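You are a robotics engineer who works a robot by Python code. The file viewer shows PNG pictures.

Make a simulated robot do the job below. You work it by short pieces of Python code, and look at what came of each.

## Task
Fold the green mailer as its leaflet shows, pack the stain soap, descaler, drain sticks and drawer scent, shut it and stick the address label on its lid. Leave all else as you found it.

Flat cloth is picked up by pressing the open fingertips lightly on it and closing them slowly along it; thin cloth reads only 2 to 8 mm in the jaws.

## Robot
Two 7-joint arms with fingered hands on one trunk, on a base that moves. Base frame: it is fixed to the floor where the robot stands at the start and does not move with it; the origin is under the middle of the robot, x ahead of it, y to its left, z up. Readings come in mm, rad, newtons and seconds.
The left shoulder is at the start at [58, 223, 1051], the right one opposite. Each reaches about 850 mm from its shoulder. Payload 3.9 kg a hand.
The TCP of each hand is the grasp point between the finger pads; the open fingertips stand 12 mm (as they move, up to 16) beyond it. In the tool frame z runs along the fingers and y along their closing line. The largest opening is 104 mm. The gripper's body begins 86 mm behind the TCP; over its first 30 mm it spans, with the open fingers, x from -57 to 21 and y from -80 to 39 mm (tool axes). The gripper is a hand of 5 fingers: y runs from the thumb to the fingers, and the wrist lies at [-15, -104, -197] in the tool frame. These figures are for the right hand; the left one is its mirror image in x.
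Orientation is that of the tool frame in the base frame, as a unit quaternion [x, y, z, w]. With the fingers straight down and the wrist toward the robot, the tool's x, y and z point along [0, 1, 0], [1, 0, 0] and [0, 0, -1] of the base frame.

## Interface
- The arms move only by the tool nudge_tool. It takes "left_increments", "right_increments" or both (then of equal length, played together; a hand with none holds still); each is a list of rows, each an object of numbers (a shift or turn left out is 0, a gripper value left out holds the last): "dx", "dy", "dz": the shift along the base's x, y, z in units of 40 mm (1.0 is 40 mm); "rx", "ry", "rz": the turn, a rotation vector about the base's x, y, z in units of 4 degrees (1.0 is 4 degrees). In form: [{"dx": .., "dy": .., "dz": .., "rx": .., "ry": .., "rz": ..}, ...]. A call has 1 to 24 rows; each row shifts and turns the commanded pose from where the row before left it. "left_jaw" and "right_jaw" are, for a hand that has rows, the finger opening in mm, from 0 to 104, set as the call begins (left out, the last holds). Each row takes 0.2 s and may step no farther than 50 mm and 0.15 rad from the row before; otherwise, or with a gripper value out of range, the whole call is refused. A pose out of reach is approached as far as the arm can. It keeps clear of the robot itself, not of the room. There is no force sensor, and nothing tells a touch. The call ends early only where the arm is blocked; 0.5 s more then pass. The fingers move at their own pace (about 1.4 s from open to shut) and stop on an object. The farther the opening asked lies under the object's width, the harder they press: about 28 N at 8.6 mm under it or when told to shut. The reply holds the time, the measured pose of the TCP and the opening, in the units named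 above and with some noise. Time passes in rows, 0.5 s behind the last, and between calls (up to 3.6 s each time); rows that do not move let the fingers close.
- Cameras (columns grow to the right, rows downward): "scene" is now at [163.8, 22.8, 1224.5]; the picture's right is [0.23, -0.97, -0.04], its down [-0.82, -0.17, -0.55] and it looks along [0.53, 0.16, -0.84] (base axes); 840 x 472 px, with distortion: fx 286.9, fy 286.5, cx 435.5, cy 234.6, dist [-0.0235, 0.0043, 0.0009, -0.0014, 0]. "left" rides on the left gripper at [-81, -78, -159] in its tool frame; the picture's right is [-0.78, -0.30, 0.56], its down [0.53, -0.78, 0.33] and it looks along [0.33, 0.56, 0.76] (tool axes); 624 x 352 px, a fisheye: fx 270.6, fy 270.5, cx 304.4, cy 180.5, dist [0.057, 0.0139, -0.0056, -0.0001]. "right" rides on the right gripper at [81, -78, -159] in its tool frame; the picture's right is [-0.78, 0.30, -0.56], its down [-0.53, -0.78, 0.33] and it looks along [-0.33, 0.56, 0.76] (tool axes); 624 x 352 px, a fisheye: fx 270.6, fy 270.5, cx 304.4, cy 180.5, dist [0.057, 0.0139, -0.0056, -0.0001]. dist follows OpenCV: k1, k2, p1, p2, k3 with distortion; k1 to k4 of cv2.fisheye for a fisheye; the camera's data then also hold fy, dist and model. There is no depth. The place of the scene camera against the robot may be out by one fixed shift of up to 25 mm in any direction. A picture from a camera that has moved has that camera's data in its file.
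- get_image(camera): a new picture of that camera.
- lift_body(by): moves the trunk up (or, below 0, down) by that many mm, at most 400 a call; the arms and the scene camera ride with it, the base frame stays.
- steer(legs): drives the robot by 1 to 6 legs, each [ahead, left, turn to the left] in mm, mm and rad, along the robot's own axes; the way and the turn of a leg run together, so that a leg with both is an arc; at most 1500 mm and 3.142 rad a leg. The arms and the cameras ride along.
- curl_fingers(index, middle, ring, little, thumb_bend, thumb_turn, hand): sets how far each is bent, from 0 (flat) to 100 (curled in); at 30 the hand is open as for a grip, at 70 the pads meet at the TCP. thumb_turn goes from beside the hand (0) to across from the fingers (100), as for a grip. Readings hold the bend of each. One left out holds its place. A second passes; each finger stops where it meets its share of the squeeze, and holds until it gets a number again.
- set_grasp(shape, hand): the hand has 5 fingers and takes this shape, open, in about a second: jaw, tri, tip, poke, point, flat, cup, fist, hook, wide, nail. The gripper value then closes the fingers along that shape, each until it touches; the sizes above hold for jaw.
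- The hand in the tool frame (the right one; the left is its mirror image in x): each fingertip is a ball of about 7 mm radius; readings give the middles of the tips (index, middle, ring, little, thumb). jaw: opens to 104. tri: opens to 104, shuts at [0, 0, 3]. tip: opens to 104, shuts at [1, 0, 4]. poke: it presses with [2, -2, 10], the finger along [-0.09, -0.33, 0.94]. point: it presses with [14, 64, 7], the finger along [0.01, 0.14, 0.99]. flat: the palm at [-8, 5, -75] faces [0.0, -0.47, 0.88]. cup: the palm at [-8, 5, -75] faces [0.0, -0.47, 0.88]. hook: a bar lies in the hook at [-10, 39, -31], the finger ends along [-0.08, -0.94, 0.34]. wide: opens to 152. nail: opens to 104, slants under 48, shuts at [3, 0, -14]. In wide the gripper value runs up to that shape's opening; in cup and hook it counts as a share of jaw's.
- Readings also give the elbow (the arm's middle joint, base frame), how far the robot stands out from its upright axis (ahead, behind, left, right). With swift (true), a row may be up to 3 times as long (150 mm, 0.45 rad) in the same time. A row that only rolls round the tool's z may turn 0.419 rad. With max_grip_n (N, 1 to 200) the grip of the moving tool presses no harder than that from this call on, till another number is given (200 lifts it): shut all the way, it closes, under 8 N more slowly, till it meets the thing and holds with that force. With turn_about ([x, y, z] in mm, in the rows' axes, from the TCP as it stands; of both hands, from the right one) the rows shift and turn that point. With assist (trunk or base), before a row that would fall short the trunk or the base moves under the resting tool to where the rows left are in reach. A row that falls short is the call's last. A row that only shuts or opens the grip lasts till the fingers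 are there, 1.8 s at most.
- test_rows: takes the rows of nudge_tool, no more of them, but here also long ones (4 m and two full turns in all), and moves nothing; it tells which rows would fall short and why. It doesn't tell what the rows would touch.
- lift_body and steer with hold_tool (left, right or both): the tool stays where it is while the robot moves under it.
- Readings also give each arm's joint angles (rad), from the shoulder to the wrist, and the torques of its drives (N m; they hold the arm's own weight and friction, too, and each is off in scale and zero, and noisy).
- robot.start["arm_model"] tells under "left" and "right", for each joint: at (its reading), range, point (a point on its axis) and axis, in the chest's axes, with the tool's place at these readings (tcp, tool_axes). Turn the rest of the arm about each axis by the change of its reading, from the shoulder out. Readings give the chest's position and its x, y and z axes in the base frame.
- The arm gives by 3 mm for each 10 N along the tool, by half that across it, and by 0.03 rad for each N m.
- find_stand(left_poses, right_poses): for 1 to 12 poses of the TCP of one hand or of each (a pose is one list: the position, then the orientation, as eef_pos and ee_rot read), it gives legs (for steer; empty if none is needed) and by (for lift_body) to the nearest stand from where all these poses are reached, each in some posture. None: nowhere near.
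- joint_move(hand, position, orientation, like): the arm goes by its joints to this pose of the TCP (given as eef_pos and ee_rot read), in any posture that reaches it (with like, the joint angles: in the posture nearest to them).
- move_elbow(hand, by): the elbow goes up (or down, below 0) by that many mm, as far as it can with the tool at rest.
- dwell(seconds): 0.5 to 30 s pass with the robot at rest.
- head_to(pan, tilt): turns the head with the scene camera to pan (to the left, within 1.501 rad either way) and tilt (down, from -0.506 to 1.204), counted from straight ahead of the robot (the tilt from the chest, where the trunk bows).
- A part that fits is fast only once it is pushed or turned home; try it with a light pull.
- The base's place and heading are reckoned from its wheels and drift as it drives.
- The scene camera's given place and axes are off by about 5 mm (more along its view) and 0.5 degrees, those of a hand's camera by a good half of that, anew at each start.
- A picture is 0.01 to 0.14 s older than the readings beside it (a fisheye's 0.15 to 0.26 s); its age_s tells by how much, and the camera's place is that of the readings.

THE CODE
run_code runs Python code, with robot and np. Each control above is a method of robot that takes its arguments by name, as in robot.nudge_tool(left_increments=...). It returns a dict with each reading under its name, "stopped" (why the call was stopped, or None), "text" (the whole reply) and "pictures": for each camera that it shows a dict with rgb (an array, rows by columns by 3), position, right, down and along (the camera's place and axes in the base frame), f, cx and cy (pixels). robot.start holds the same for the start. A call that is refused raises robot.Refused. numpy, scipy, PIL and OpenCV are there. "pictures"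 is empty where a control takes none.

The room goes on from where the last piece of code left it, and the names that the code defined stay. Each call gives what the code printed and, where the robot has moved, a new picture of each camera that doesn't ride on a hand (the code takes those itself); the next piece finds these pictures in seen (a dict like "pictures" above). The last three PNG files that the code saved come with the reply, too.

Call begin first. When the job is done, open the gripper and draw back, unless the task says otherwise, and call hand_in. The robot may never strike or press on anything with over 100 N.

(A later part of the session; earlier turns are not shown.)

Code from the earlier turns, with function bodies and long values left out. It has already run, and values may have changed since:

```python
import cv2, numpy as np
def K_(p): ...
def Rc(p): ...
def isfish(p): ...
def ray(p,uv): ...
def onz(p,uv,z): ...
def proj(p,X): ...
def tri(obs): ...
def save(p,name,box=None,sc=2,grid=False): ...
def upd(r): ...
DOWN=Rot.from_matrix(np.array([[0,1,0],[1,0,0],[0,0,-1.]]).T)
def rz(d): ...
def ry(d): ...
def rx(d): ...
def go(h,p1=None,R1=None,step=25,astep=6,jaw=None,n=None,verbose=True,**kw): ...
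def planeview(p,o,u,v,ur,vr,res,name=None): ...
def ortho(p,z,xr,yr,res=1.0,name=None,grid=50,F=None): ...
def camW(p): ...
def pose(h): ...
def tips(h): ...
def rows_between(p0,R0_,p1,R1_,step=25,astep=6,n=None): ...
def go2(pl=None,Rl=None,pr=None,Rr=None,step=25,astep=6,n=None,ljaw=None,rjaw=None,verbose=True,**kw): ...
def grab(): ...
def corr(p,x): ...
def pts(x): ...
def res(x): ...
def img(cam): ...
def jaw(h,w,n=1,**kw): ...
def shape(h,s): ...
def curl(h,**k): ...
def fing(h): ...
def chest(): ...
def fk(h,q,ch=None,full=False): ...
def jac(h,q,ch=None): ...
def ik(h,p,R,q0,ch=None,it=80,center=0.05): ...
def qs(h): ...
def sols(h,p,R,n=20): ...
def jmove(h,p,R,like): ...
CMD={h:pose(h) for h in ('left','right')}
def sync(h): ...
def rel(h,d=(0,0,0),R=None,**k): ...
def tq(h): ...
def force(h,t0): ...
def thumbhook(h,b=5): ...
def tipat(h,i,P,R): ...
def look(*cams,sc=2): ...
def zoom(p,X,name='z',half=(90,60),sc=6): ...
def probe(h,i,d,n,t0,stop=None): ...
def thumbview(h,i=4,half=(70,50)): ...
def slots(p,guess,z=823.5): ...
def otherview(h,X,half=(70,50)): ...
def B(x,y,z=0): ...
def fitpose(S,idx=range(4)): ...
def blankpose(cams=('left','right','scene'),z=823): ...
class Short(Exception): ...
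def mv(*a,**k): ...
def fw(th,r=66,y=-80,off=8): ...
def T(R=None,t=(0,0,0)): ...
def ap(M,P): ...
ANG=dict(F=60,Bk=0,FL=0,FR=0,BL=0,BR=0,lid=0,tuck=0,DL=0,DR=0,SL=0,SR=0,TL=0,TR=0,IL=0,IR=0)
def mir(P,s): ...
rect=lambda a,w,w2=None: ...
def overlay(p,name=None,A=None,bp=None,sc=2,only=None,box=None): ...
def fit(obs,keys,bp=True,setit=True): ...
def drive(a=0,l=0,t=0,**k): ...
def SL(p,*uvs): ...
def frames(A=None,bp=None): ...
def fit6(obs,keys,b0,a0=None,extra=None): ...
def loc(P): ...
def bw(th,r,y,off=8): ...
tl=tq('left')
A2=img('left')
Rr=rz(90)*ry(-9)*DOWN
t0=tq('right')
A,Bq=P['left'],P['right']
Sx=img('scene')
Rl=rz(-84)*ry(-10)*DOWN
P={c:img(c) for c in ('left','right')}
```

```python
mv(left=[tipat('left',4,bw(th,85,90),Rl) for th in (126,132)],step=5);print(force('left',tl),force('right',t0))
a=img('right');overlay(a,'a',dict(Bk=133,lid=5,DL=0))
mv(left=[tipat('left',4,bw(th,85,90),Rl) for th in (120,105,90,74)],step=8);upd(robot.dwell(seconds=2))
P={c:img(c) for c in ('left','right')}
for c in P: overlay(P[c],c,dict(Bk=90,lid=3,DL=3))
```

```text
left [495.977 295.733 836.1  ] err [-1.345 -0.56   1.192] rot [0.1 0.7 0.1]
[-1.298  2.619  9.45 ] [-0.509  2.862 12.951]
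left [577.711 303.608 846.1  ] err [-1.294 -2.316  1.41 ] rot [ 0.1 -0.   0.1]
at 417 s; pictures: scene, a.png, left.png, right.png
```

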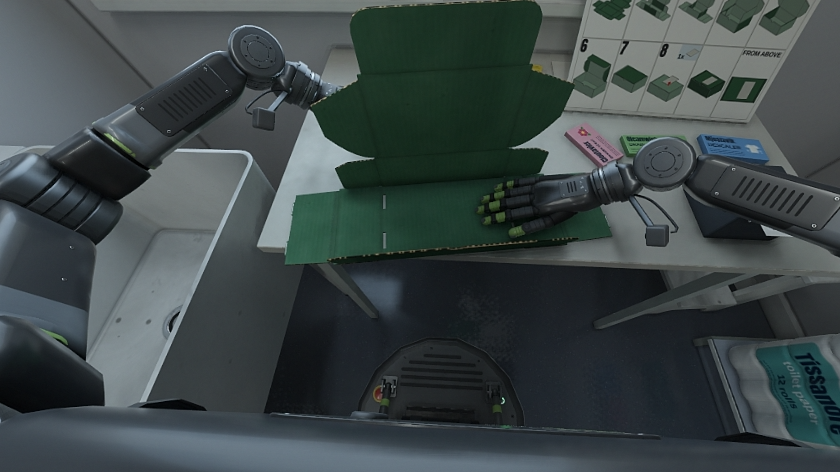

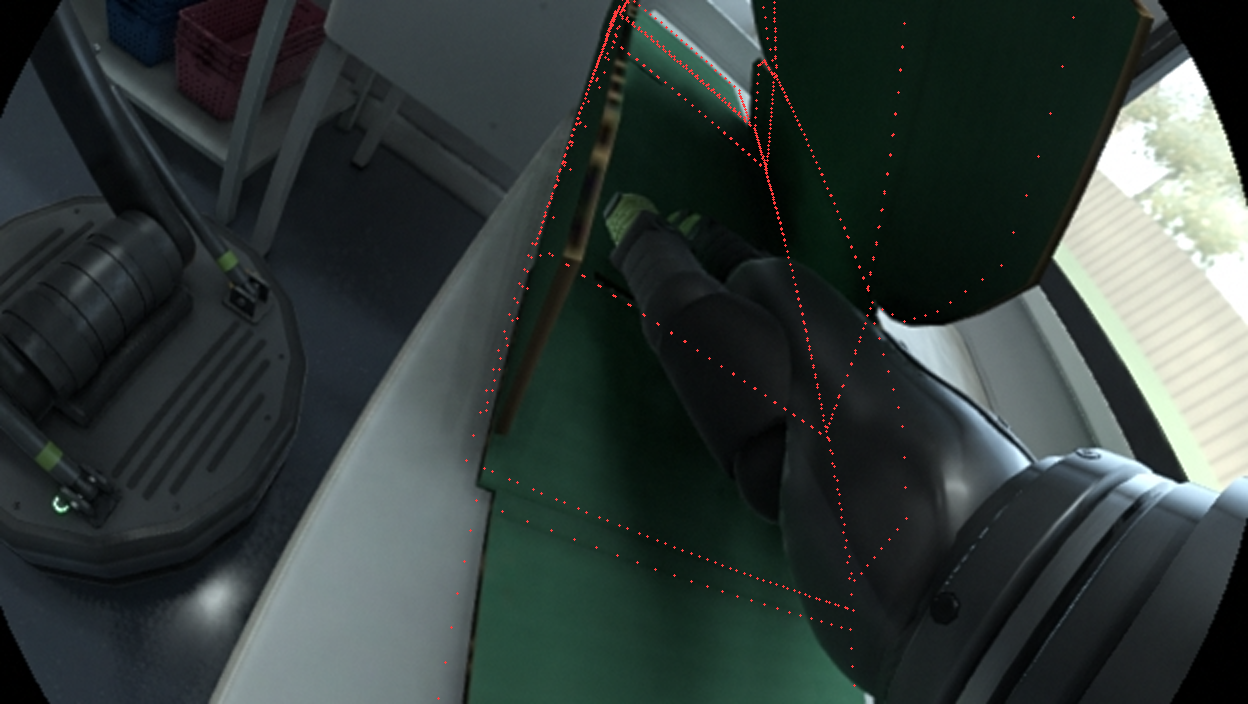

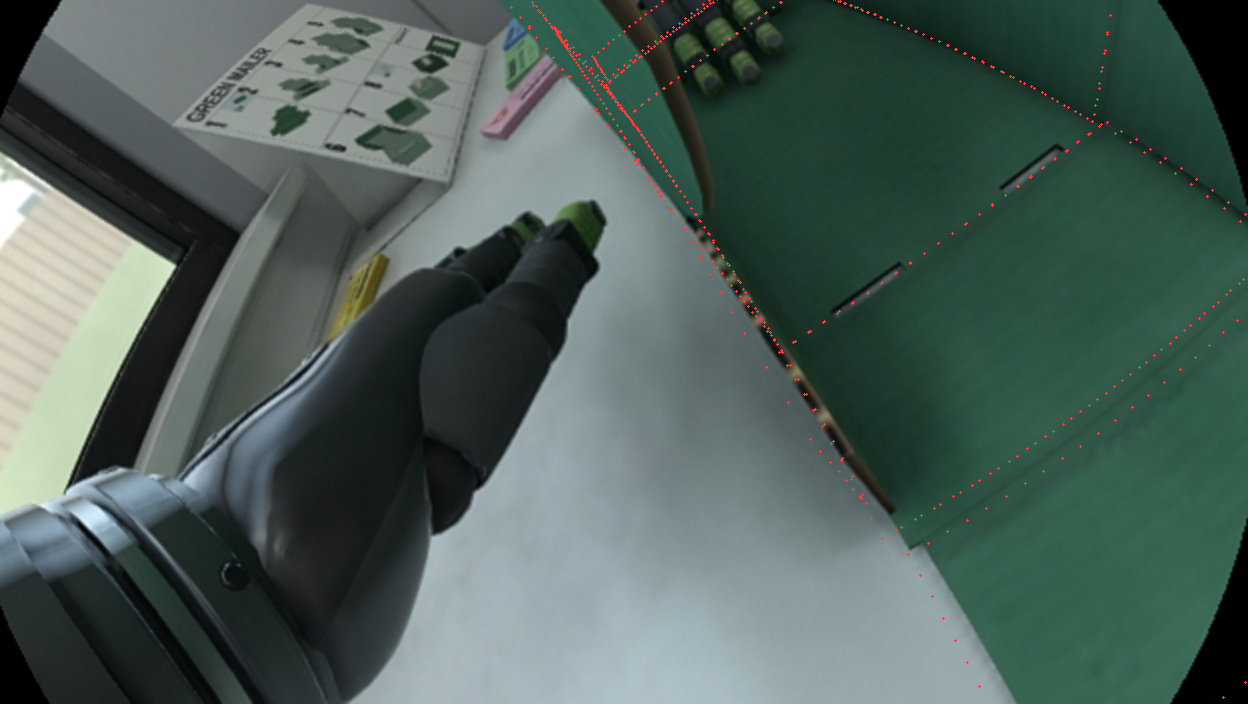

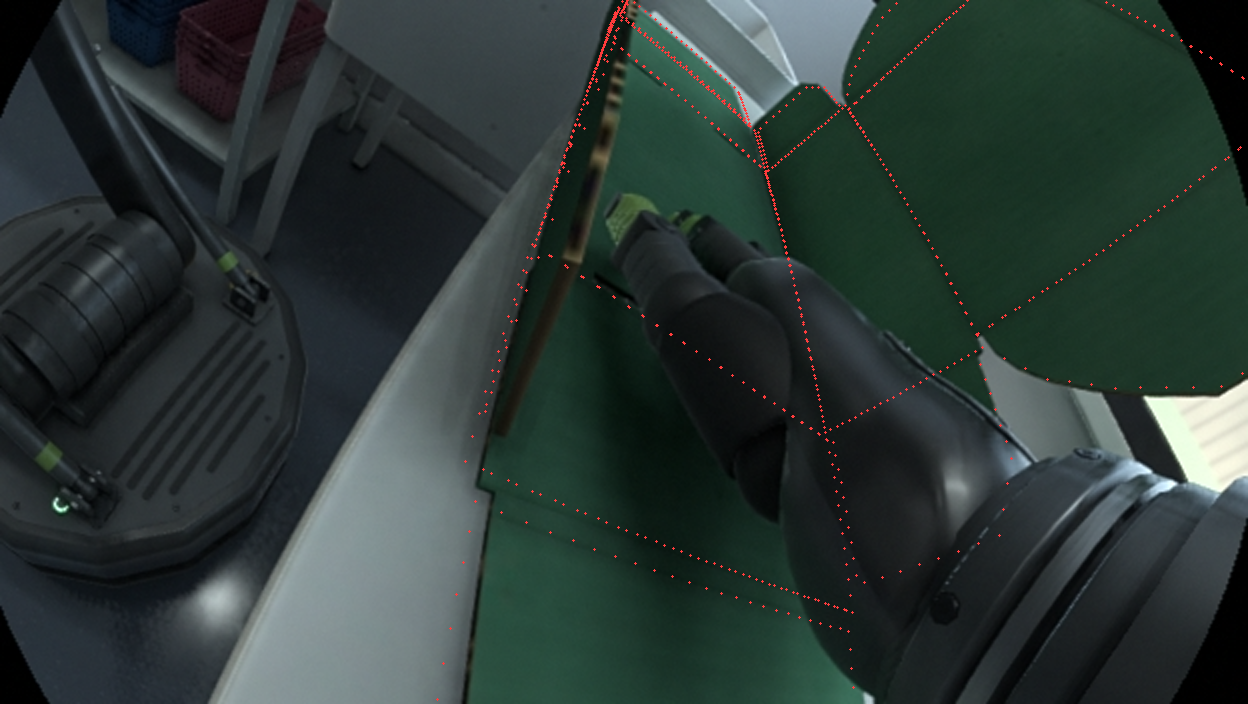

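```python
ANG.update(Bk=91,lid=3,DL=5)
mv(left=[(CMD['left'][0]+[10,130,40],None)],right=[(CMD['right'][0]+[0,0,110],None)],step=15)
mv(left=([470,450,960],rz(-60)*DOWN))
shape('right','poke');shape('left','point');shape('right','poke');curl('left',index=0);curl('left',index=0);fing('left');fing('right')
Sx=img('scene');A=img('left')
overlay(A,'left');overlay(Sx,'a',sc=3,box=(250,0,650,280))
```

```text
left [588.958 435.63  884.3  ] err [-0.047 -0.295 -0.39 ] rot [-0.   0.   0.1]
right [444.717  -7.84  890.8  ] err [-2.165 -0.818 -0.002] rot [ 0.3 -0.2  0.1]
left [468.007 448.503 959.9  ] err [-1.993 -1.497 -0.1  ] rot [ 0.  -0.3  0.1]
fingers 50.8 [0.0, 100.0, 100.0, 100.0, 99.0, 87.0] [[-12.1, 96.2, -25.5], [9.7, -6.8, -56.6], [24.8, -9.0, -62.4], [36.9, -9.5, -67.0], [-17.2, 30.9, -27.6]]
poke 0.0 [71.0, 93.0, 95.0, 96.0, 100.0, 100.0] [[3.4, 0.2, 3.4], [-9.1, -2.8, -47.7], [-25.5, -6.5, -55.0], [-37.6, -7.9, -60.7], [6.1, -2.5, -40.3]]
at 425 s; pictures: scene, left.png, a.png
```

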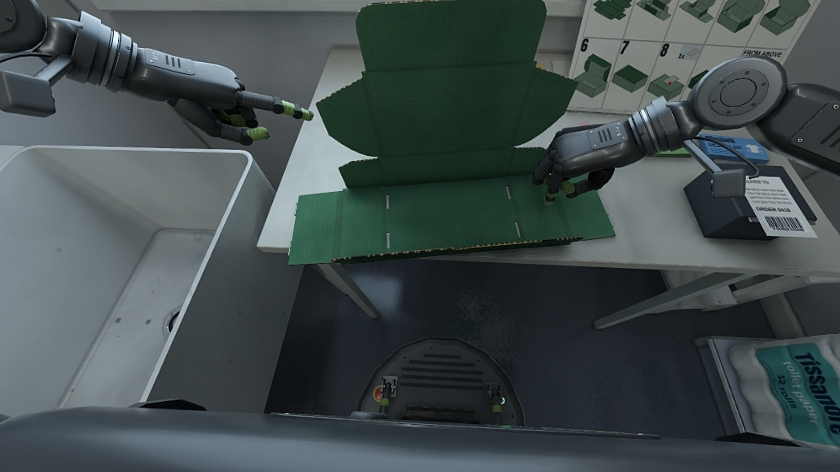

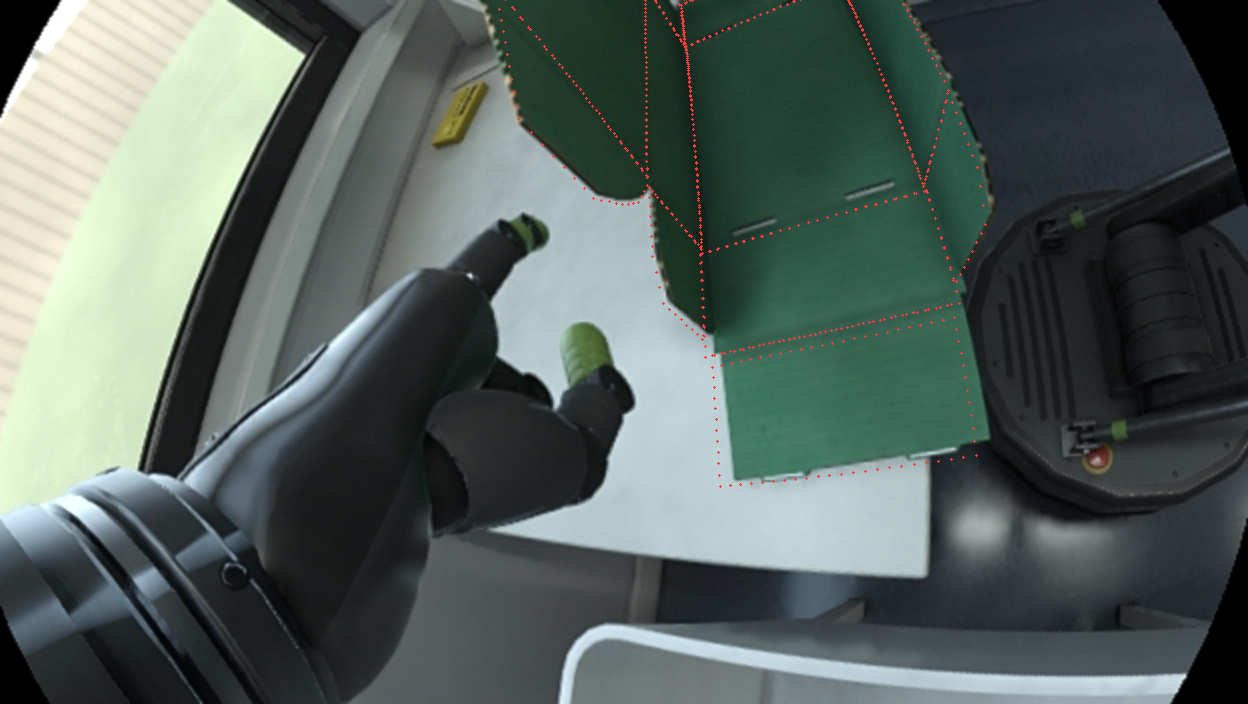

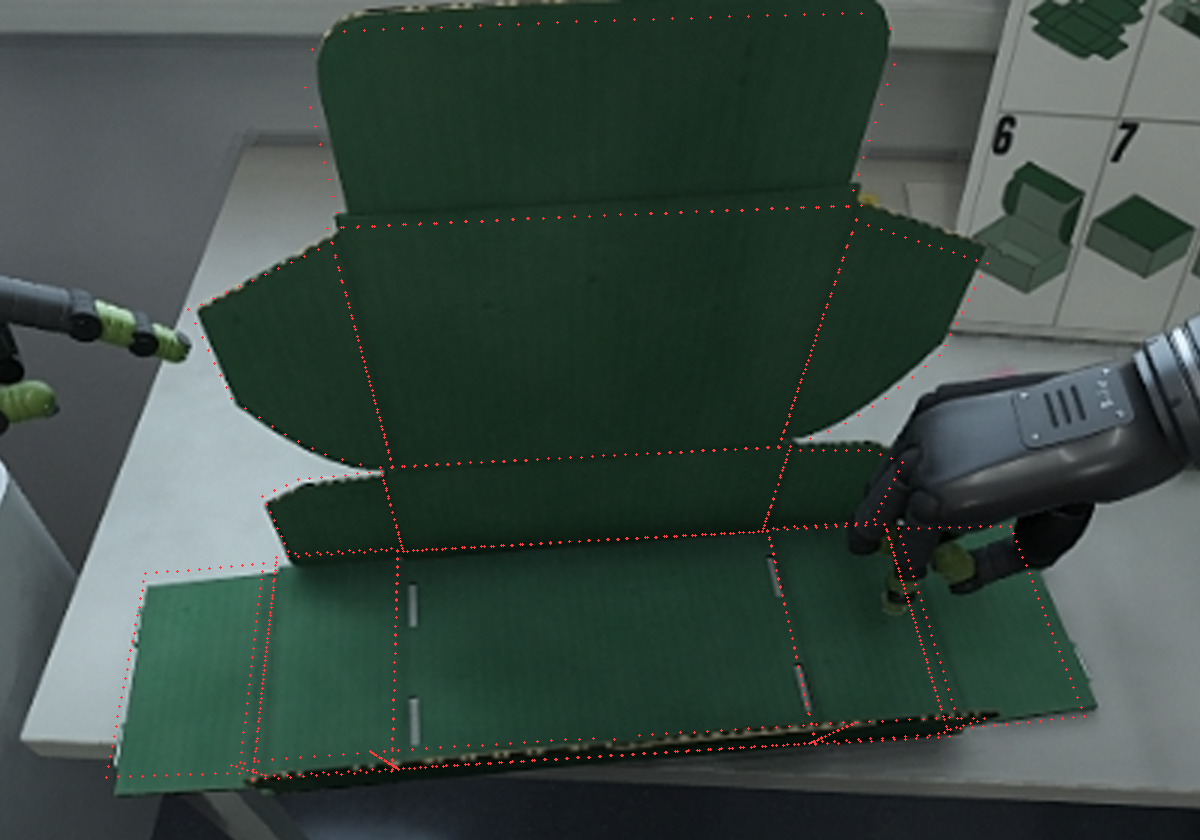

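```python
def z3(u,v,x0=250,y0=0,sc=3): return (x0+u/sc-0.33,y0+v/sc-0.33)
fit(SL(A,(377,113.5),(435,95))+SL(Sx,z3(413,605),z3(414,722),z3(775,578),z3(803,689))+[(A,(367,239.5),'IL',(75,-70.5)),(A,(494,219.5),'IL',(75,70.5)),(A,(496,104),'FL',(72,60)),(A,(260,61),'DL',(68,-119)),(A,(324,94),'lid',(0,110)),(Sx,z3(336,214),'lid',(150,110)),(Sx,z3(859,184),'lid',(150,-110)),(Sx,z3(1097,708),'IR',(75,-70.5))],['F','Bk','lid','DL'])
def hold(h,x,y,R,i=0,F=11,z0=60):
    mv(**{h:tipat(h,i,B(x,y,z0),R)},v=False);mv(**{h:tipat(h,i,B(x,y,13),R)},step=12,v=False);t=tq(h)
    for k in range(9):
        rel(h,(0,0,-2.5),v=False);f=force(h,t)
        if f[2]>F: break
    print(h,'holds',loc(tips(h)[i]).round(1),f.round(1));return t
t0=hold('right',12,-30,rz(82)*DOWN)
Rl=rz(-28)*ry(22)*DOWN
mv(left=[tipat('left',0,B(-125,190,130),Rl),tipat('left',0,B(-125,80,125),Rl)]);print(qs('left'))
mv(left=tipat('left',0,fw(58,60,75),Rl),step=10);tl=tq('left');print(loc(tips('left')))
look('left')
```

```text
{'F': 74.3, 'Bk': 83.7, 'lid': 8.9, 'DL': 8.6} [445.3 147.9   8.2] res 6.1
right holds [ 11.9 -29.9   9.2] [-0.8 -1.6 13.2]
!! None ['left hand out of reach, approached as far as the arm can: row 7 (row 7: joint 4 at its end (1 is at the shoulder); short by 25.0 mm and 0.07 rad)']
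left [329.247 408.889 965.2  ] err [100.567 142.549   5.806] rot [ -7.3  -7.2 -14.5]
Traceback (most recent call last):
  File "code66", line 12, in <module>
    mv(left=[tipat('left',0,B(-125,190,130),Rl),tipat('left',0,B(-125,80,125),Rl)]);print(qs('left'))
    ~~^^^^^^^^^^^^^^^^^^^^^^^^^^^^^^^^^^^^^^^^^^^^^^^^^^^^^^^^^^^^^^^^^^^^^^^^^^^^^
  File "code34", line 5, in mv
    if not _mv(*a,**k): raise Short()
                        ^^^^^^^^^^^^^
Short
at 434 s; pictures: scene
```

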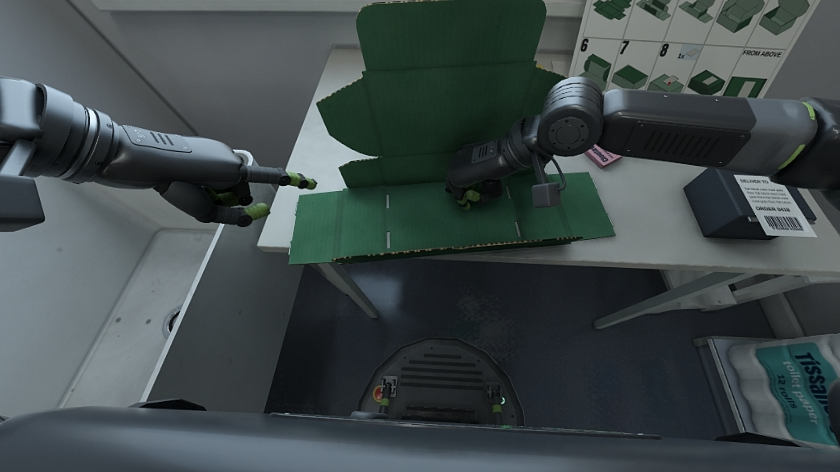

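```python
c0=CMD['right']
r=upd(robot.steer(legs=[[-70,0,0]],hold_tool='both'));print(r['stopped'],pose('right')[0],c0[0],force('right',t0));sync('left')
def chk(h,p,R):
    q,e,m,PP=ik(h,np.array(p,float),R,qs(h));print('ik',q.round(2),'e',round(e,1),'m',round(m,2),'elbow',PP[3].round(0),'wrist',PP[5].round(0))
Rl=rz(-35)*ry(25)*DOWN
for P_ in (B(-125,190,130),B(-125,80,125),fw(58,60,80),fw(130,60,80)): chk('left',*tipat('left',0,P_,Rl))
r=robot.test_rows(right_increments=[{}]);print(r['text'])
```

```text
None [466.291 120.962 833.7  ] [464.771 119.217 828.4  ] [-1.579  1.855  9.001]
ik [ 1.83  1.32 -1.33  2.51  1.8  -1.58  0.68] e 31.7 m 0.0 elbow [ 123.  685. 1133.] wrist [ 240.  413. 1200.]
ik [ 1.99  0.82 -1.55  2.51  1.72 -1.45  1.09] e 0.0 m 0.0 elbow [ 253.  597. 1189.] wrist [ 236.  294. 1187.]
ik [ 1.72  0.82 -1.64  2.51  1.38 -1.43  1.1 ] e 3.5 m 0.0 elbow [ 265.  598. 1124.] wrist [ 248.  295. 1110.]
ik [ 1.69  0.84 -1.59  2.29  1.42 -1.42  0.85] e 0.0 m 0.22 elbow [ 259.  603. 1118.] wrist [ 316.  306. 1115.]
every row is in reach
right fingertips at the last pose, as now bent (base frame): [[391.0, 275.0, 830.0], [403.0, 275.0, 879.0], [420.0, 275.0, 887.0], [432.0, 276.0, 894.0], [389.0, 272.0, 873.0]]
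at 437 s; pictures: scene
```

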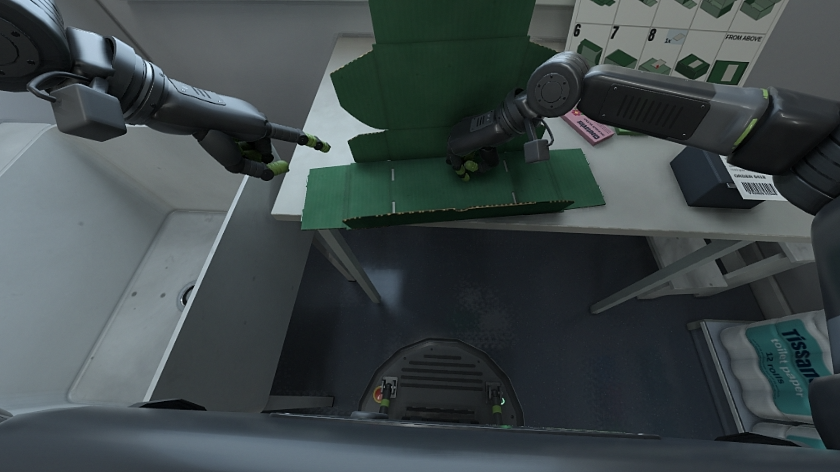

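```python
Rl=rz(-45)*ry(42)*DOWN
for P_ in (B(-125,150,135),B(-125,80,125),fw(58,60,80),fw(130,60,80)): chk('left',*tipat('left',0,P_,Rl))
p,R=CMD['left']
mv(left=tipat('left',0,B(-40,230,150),Rl))
mv(left=[tipat('left',0,B(-120,90,125),Rl)]);print(qs('left'))
mv(left=tipat('left',0,fw(58,60,80),Rl),step=10);tl=tq('left');print(loc(tips('left')))
mv(left=[tipat('left',0,fw(th,60,80),Rl) for th in (75,90,105,120)],step=6);print(force('left',tl),force('right',t0))
P={c:img(c) for c in ('left','right')}
for c in P: overlay(P[c],c,dict(F=120))
```

```text
ik [ 2.12  0.9  -1.66  2.31  2.01 -1.66  0.61] e 0.0 m 0.21 elbow [ 224.  616. 1207.] wrist [ 295.  322. 1219.]
ik [ 2.07  0.65 -1.65  2.22  1.99 -1.58  0.76] e 0.0 m 0.29 elbow [ 278.  554. 1219.] wrist [ 305.  253. 1209.]
ik [ 1.88  0.65 -1.73  2.24  1.75 -1.51  0.78] e 0.0 m 0.27 elbow [ 294.  554. 1167.] wrist [ 315.  254. 1132.]
ik [ 1.86  0.64 -1.73  2.    1.75 -1.54  0.55] e 0.0 m 0.46 elbow [ 296.  552. 1164.] wrist [ 385.  264. 1136.]
left [ 317.769  440.725 1018.5  ] err [-1.174 -0.304  1.08 ] rot [-0.   0.2 -0.2]
left [257.114 289.062 992.7  ] err [-2.541 -2.018  0.28 ] rot [ 0.3  0.1 -0.1]
[ 1.861  0.689 -1.456  2.238  1.909 -1.73   0.789]
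left [263.266 281.531 914.5  ] err [-2.68  -0.35  -0.564] rot [ 0.1  0.1 -0.1]
[[-117.958   80.018   46.941]
 [-133.724  137.615  139.058]
 [-120.273  144.84   144.835]
 [-108.953  149.904  148.581]
 [-150.181  114.678   92.272]]
left [324.704 290.802 922.7  ] err [-2.268  0.158 -1.682] rot [ 0.   0.3 -0.5]
[-3.478  0.694 -1.72 ] [1.744 0.939 1.727]
at 447 s; pictures: scene, left.png, right.png
```

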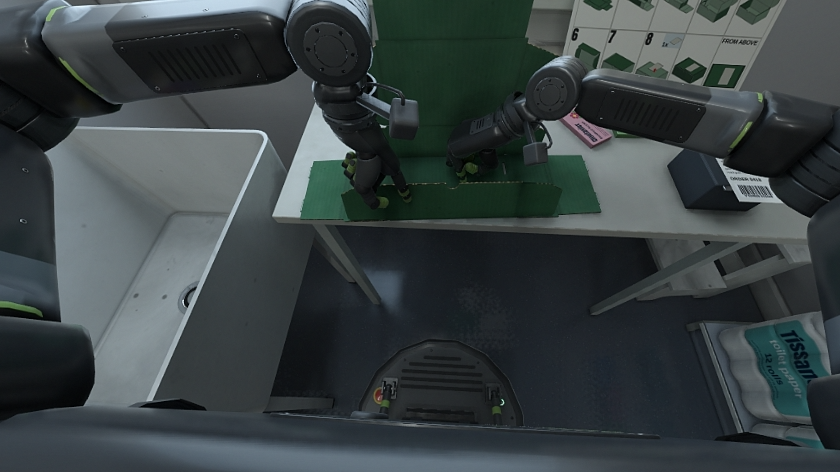

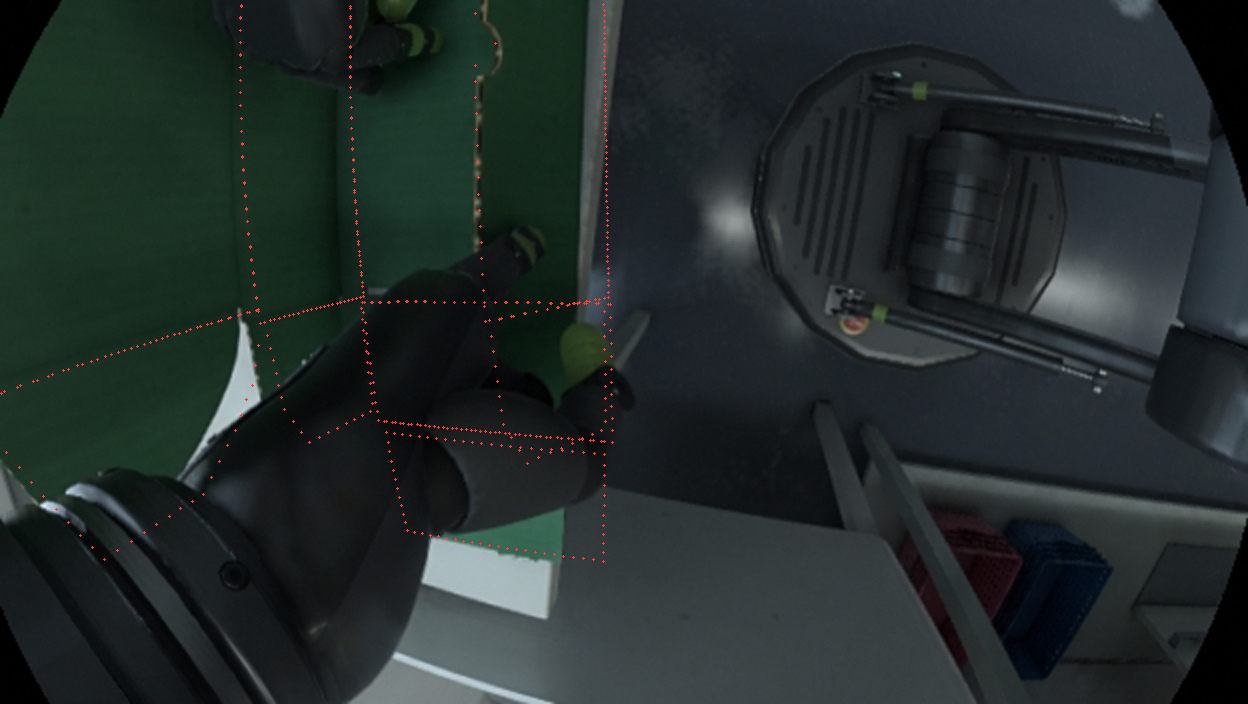

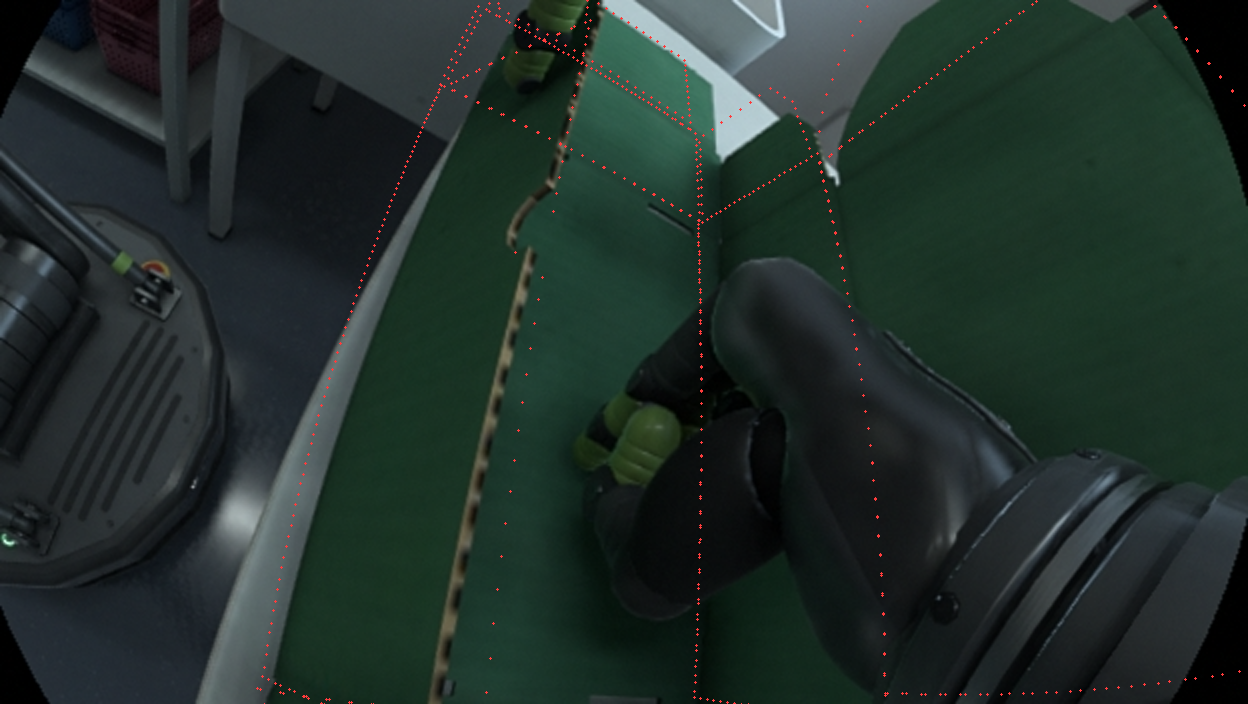

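```python
sync('right');probe('right',0,(0,0,-2.5),5,t0,12)
A=img('left');Bq=img('right');Sx=img('scene')
save(Sx,'a',(280,100,640,240),4,grid=20);save(Bq,'right');save(A,'left')
```

```text
cmd [466.678 120.283 830.9  ] err [-0.6 -0.1  4.1] tip [464.4 121.9 832.4] [1.9, 1.5, 2.6] F [1.1 0.8 4.3]
cmd [466.678 120.283 828.4  ] err [-0.7 -0.2  6.6] tip [464.3 121.9 832.4] [1.9, 1.5, 2.6] F [ 1.6 -0.8  8.4]
cmd [466.678 120.283 825.9  ] err [-0.6  0.2  9.1] tip [464.5 122.3 832.4] [1.9, 1.5, 2.6] F [ 1.1 -1.2 13.1]
at 450 s; pictures: scene, a.png, right.png, left.png
```

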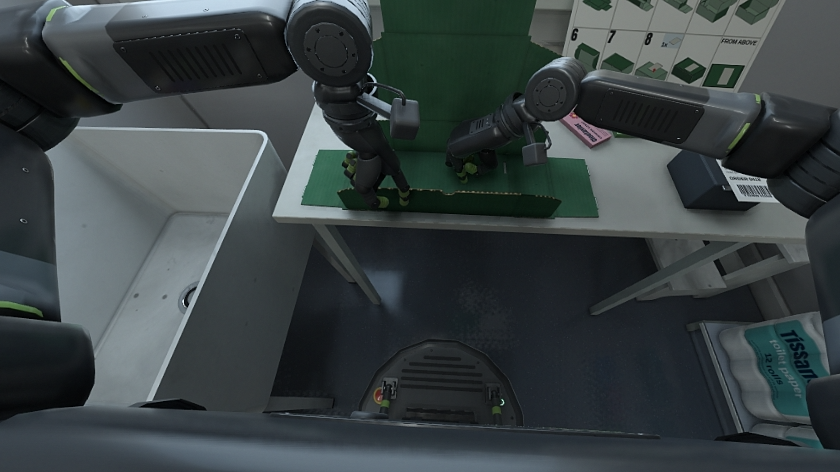

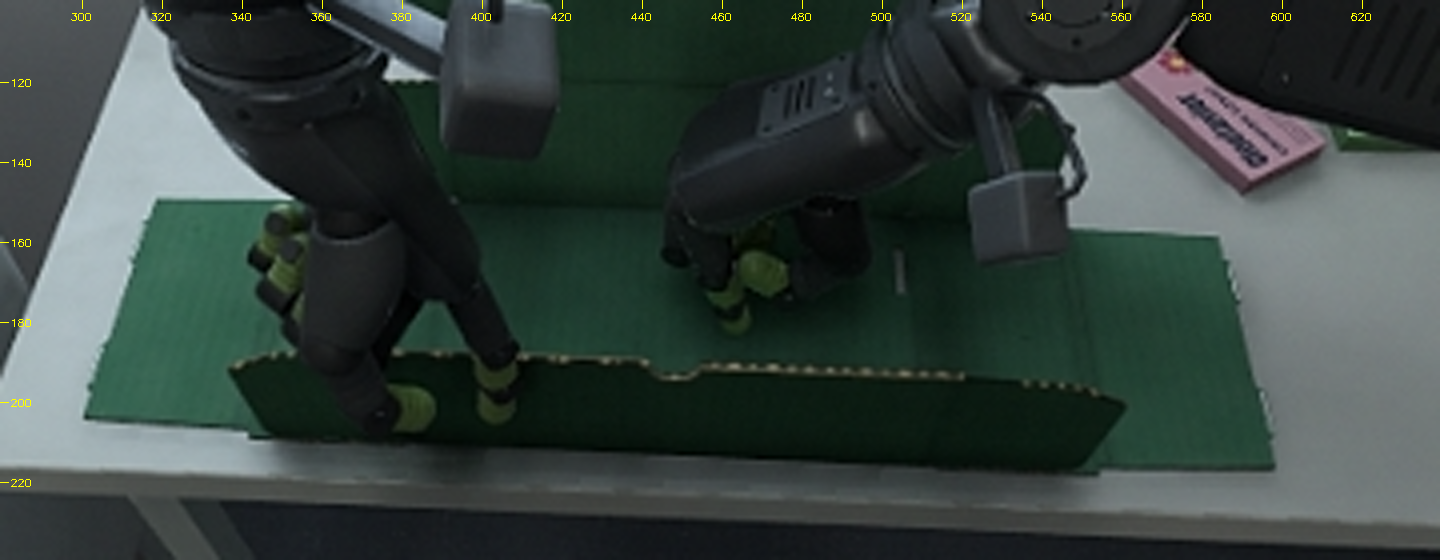

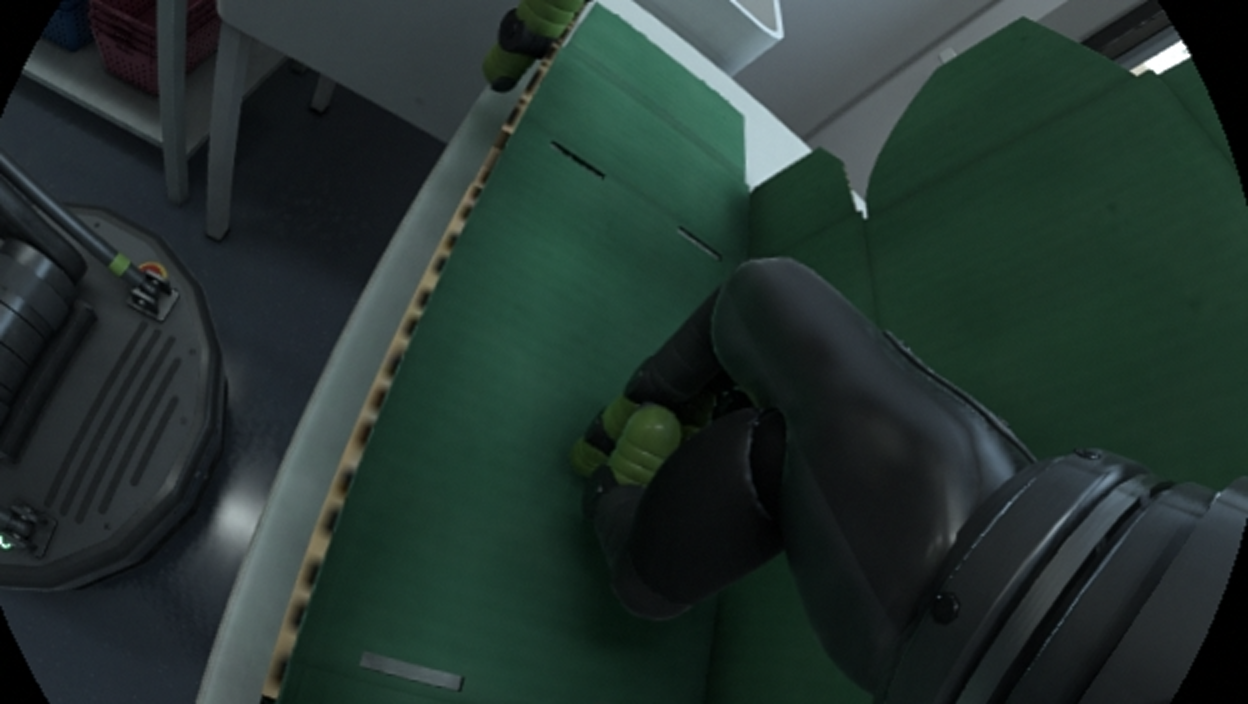

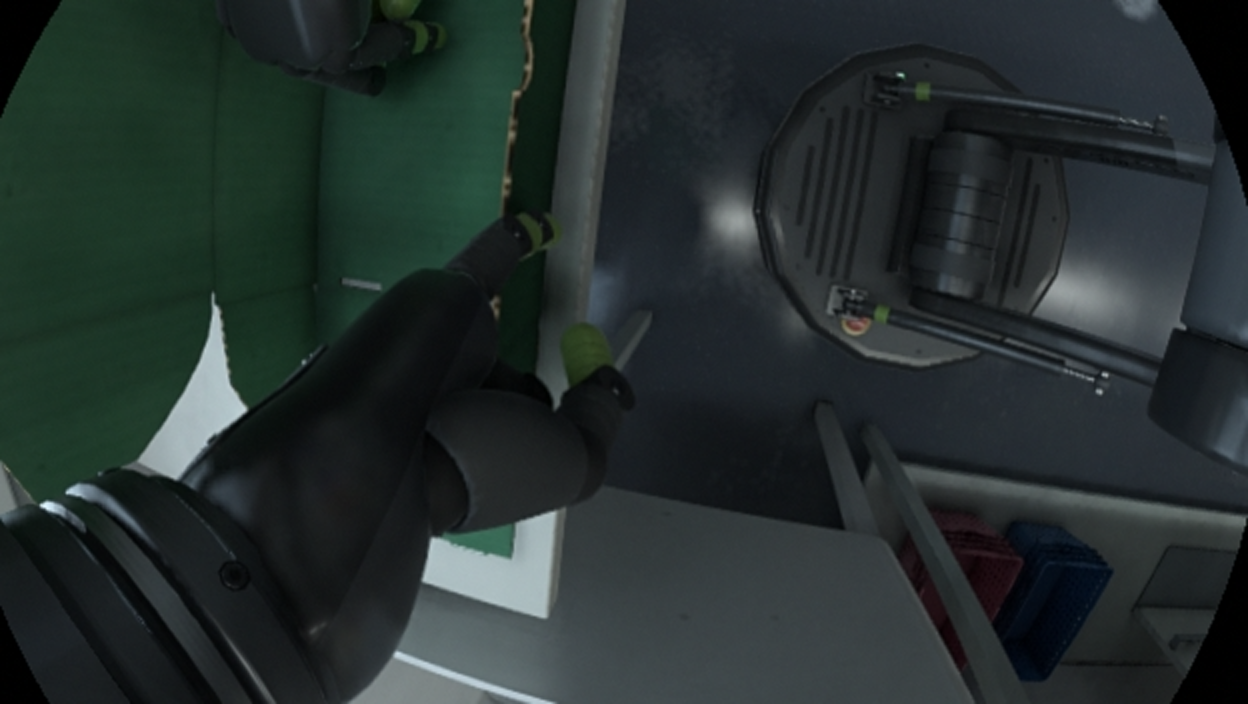

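```python
ANG.update(F=90)
fit(SL(Bq,(349.5,121.5),(289,80),None,(206,335.5))+SL(A,(181,142))+[(A,(106.5,146),'lid',(0,110)),(A,(257,278.5),'IL',(75,70.5)),(A,(256,46),'F',(77,-11)),(Bq,(511.5,8.5),'DL',(68,-119)),(Bq,(433.5,109),'lid',(0,110)),(Bq,(575,35),'lid',(150,110)),(Sx,(301,204),'IL',(75,70.5)),(Sx,(598,216.5),'IR',(75,-70.5)),(Sx,(584,159),'IR',(75,70.5)),(Sx,(336.5,191.5),'FL',(72,60)),(Sx,(561,201),'FR',(72,-60))],['F','Bk','lid','DL'])
print(loc(tips('left')[0]),loc(tips('right')[0]))
mv(left=[tipat('left',0,fw(th,60,70),Rl) for th in (100,112,124,135)],step=7);print(force('left',tl),force('right',t0))
P={c:img(c) for c in ('left','right')}
mv(left=[tipat('left',0,fw(th,60,70),Rl) for th in (115,95,72)],step=10)
Q={c:img(c) for c in ('left','right')}
overlay(P['right'],'a',dict(F=133))
for c in P: overlay(Q[c],c,dict(F=90))
```

```text
{'F': 84.9, 'Bk': 84.1, 'lid': 1.8, 'DL': 9.3} [466.1 152.1   0.1] res 4.5
[-89.687  74.651  55.815] [ -1.673 -29.826  10.413]
left [373.085 282.856 920.2  ] err [-2.849 -2.373  2.056] rot [-0.3  0.2 -0.9]
[-4.937 -2.222 -2.581] [ 0.985 -2.689 14.014]
left [302.266 291.611 923.2  ] err [-2.35  -1.576  1.355] rot [ 0.1  0.1 -0.2]
at 455 s; pictures: scene, a.png, left.png, right.png
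```

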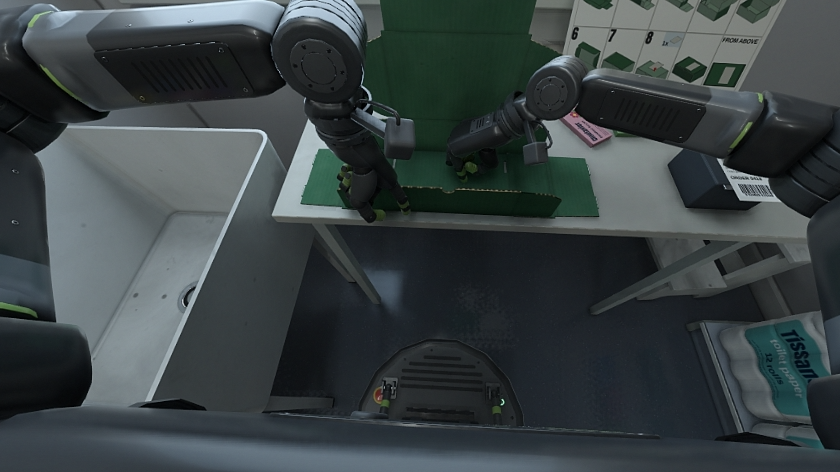

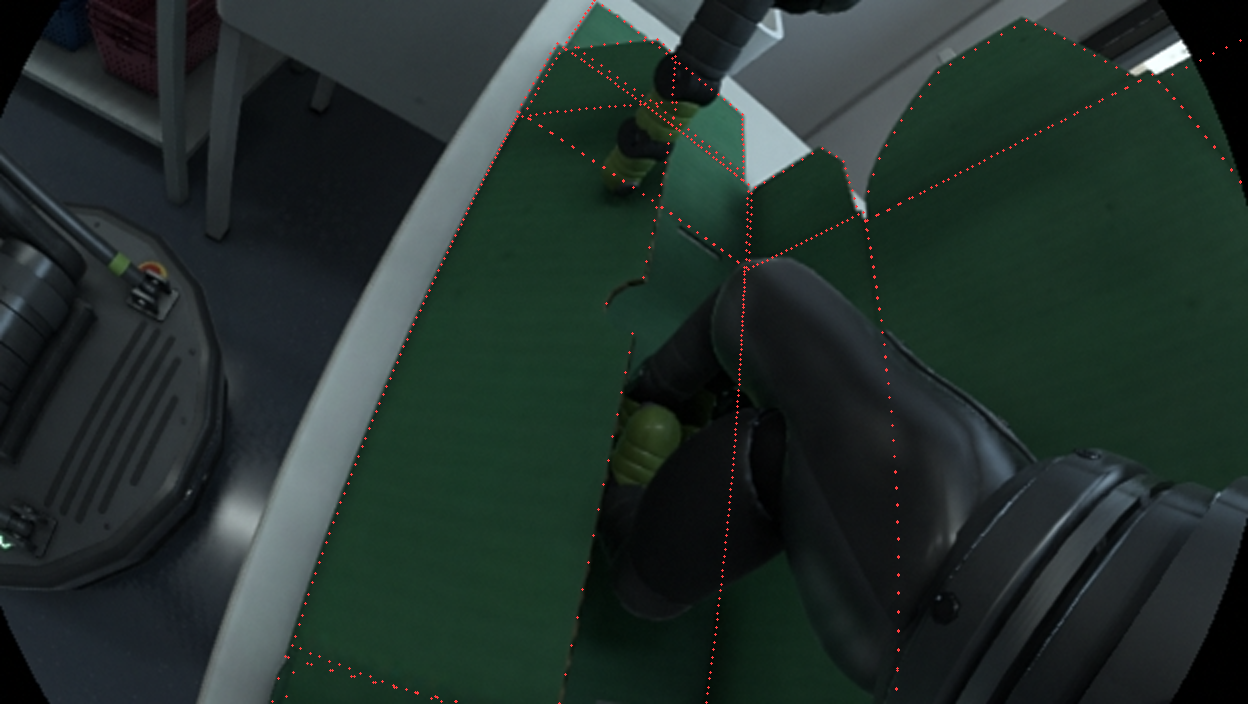

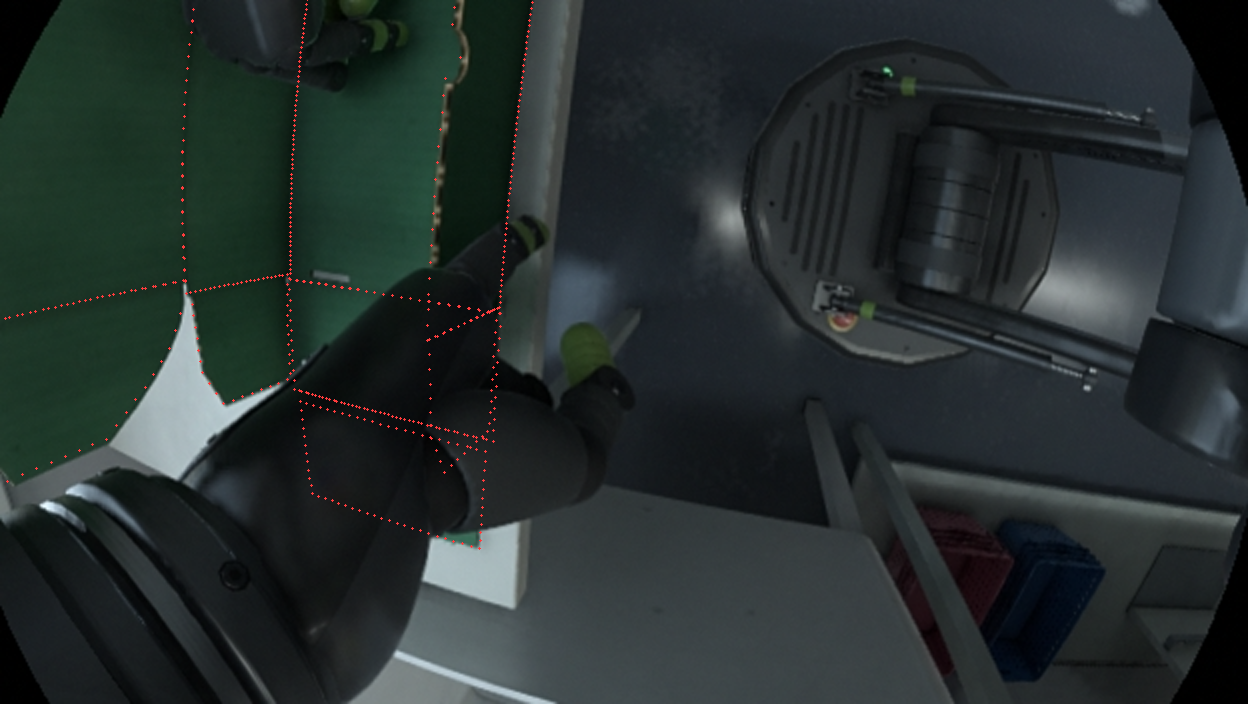

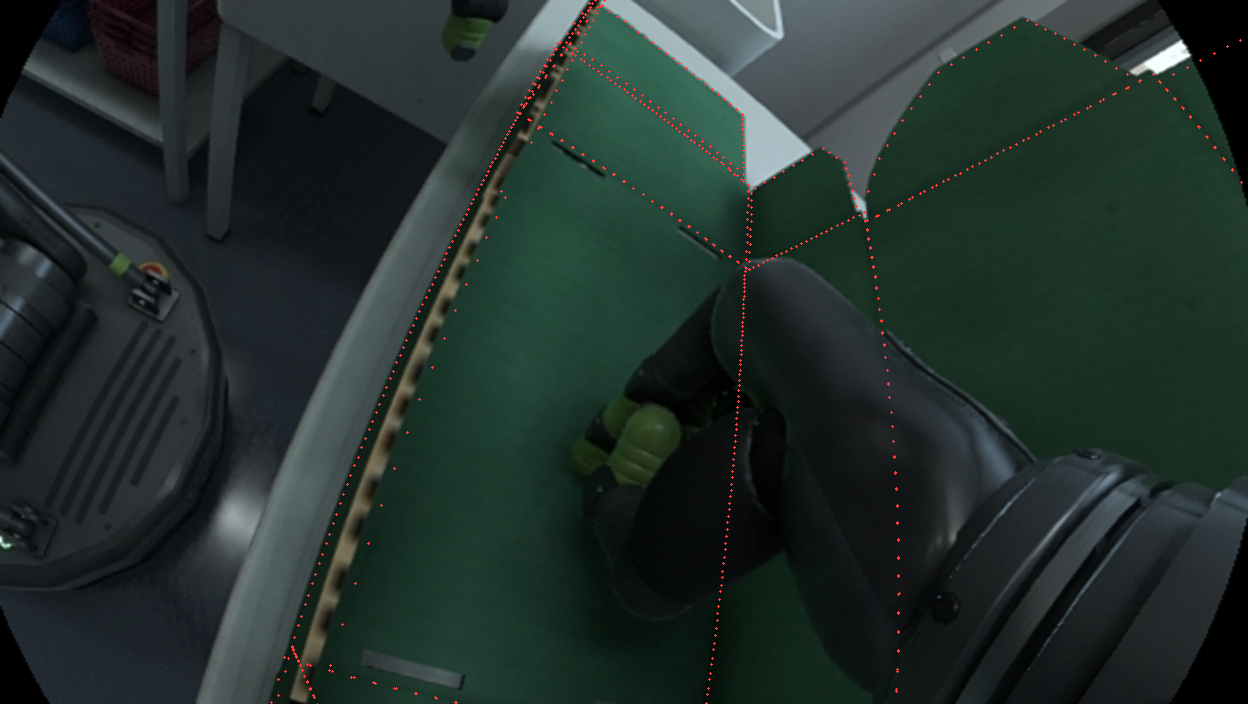

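```python
ANG.update(F=87.5)
def earpt(k,a,e=55,h=42,off=8):
    s={'FL':1,'FR':-1,'BL':-1,'BR':1}[k];return ap(frames({k:a})[k],[e,s*h,-off])[0]
Rl=rz(-86)*ry(8)*DOWN
mv(left=[(CMD['left'][0]+[-10,0,60],None),tipat('left',0,B(-110,215,120),Rl)]);
mv(left=tipat('left',0,earpt('FL',-18),Rl),step=12);print(loc(tips('left')).round(0))
mv(left=[tipat('left',0,earpt('FL',a),Rl) for a in (0,20,40,60,80,100,118,134)],step=8)
P={c:img(c) for c in ('left','right')}
mv(left=[tipat('left',0,earpt('FL',a),Rl) for a in (115,95,70)],step=10)
Q={c:img(c) for c in ('left','right')}
overlay(P['right'],'a',dict(FL=134))
for c in P: overlay(Q[c],c,dict(FL=90))
```

```text
left [358.488 464.255 931.   ] err [-2.818 -1.834  0.184] rot [-0.1 -0.3  0.1]
left [365.85  415.702 853.7  ] err [-2.079 -1.99   0.219] rot [-0.1 -0.2  0.1]
[[-105.  165.   42.]
 [ -90.  263.   89.]
 [ -75.  266.   95.]
 [ -63.  267.  100.]
 [-114.  228.   55.]]
left [435.779 335.749 855.5  ] err [-2.015  0.17  -1.022] rot [ 0.1 -0.1  0.3]
left [446.877 392.56  858.5  ] err [-1.731 -0.071  0.307] rot [-0.1 -0.2  0.1]
at 469 s; pictures: scene, a.png, left.png, right.png
```

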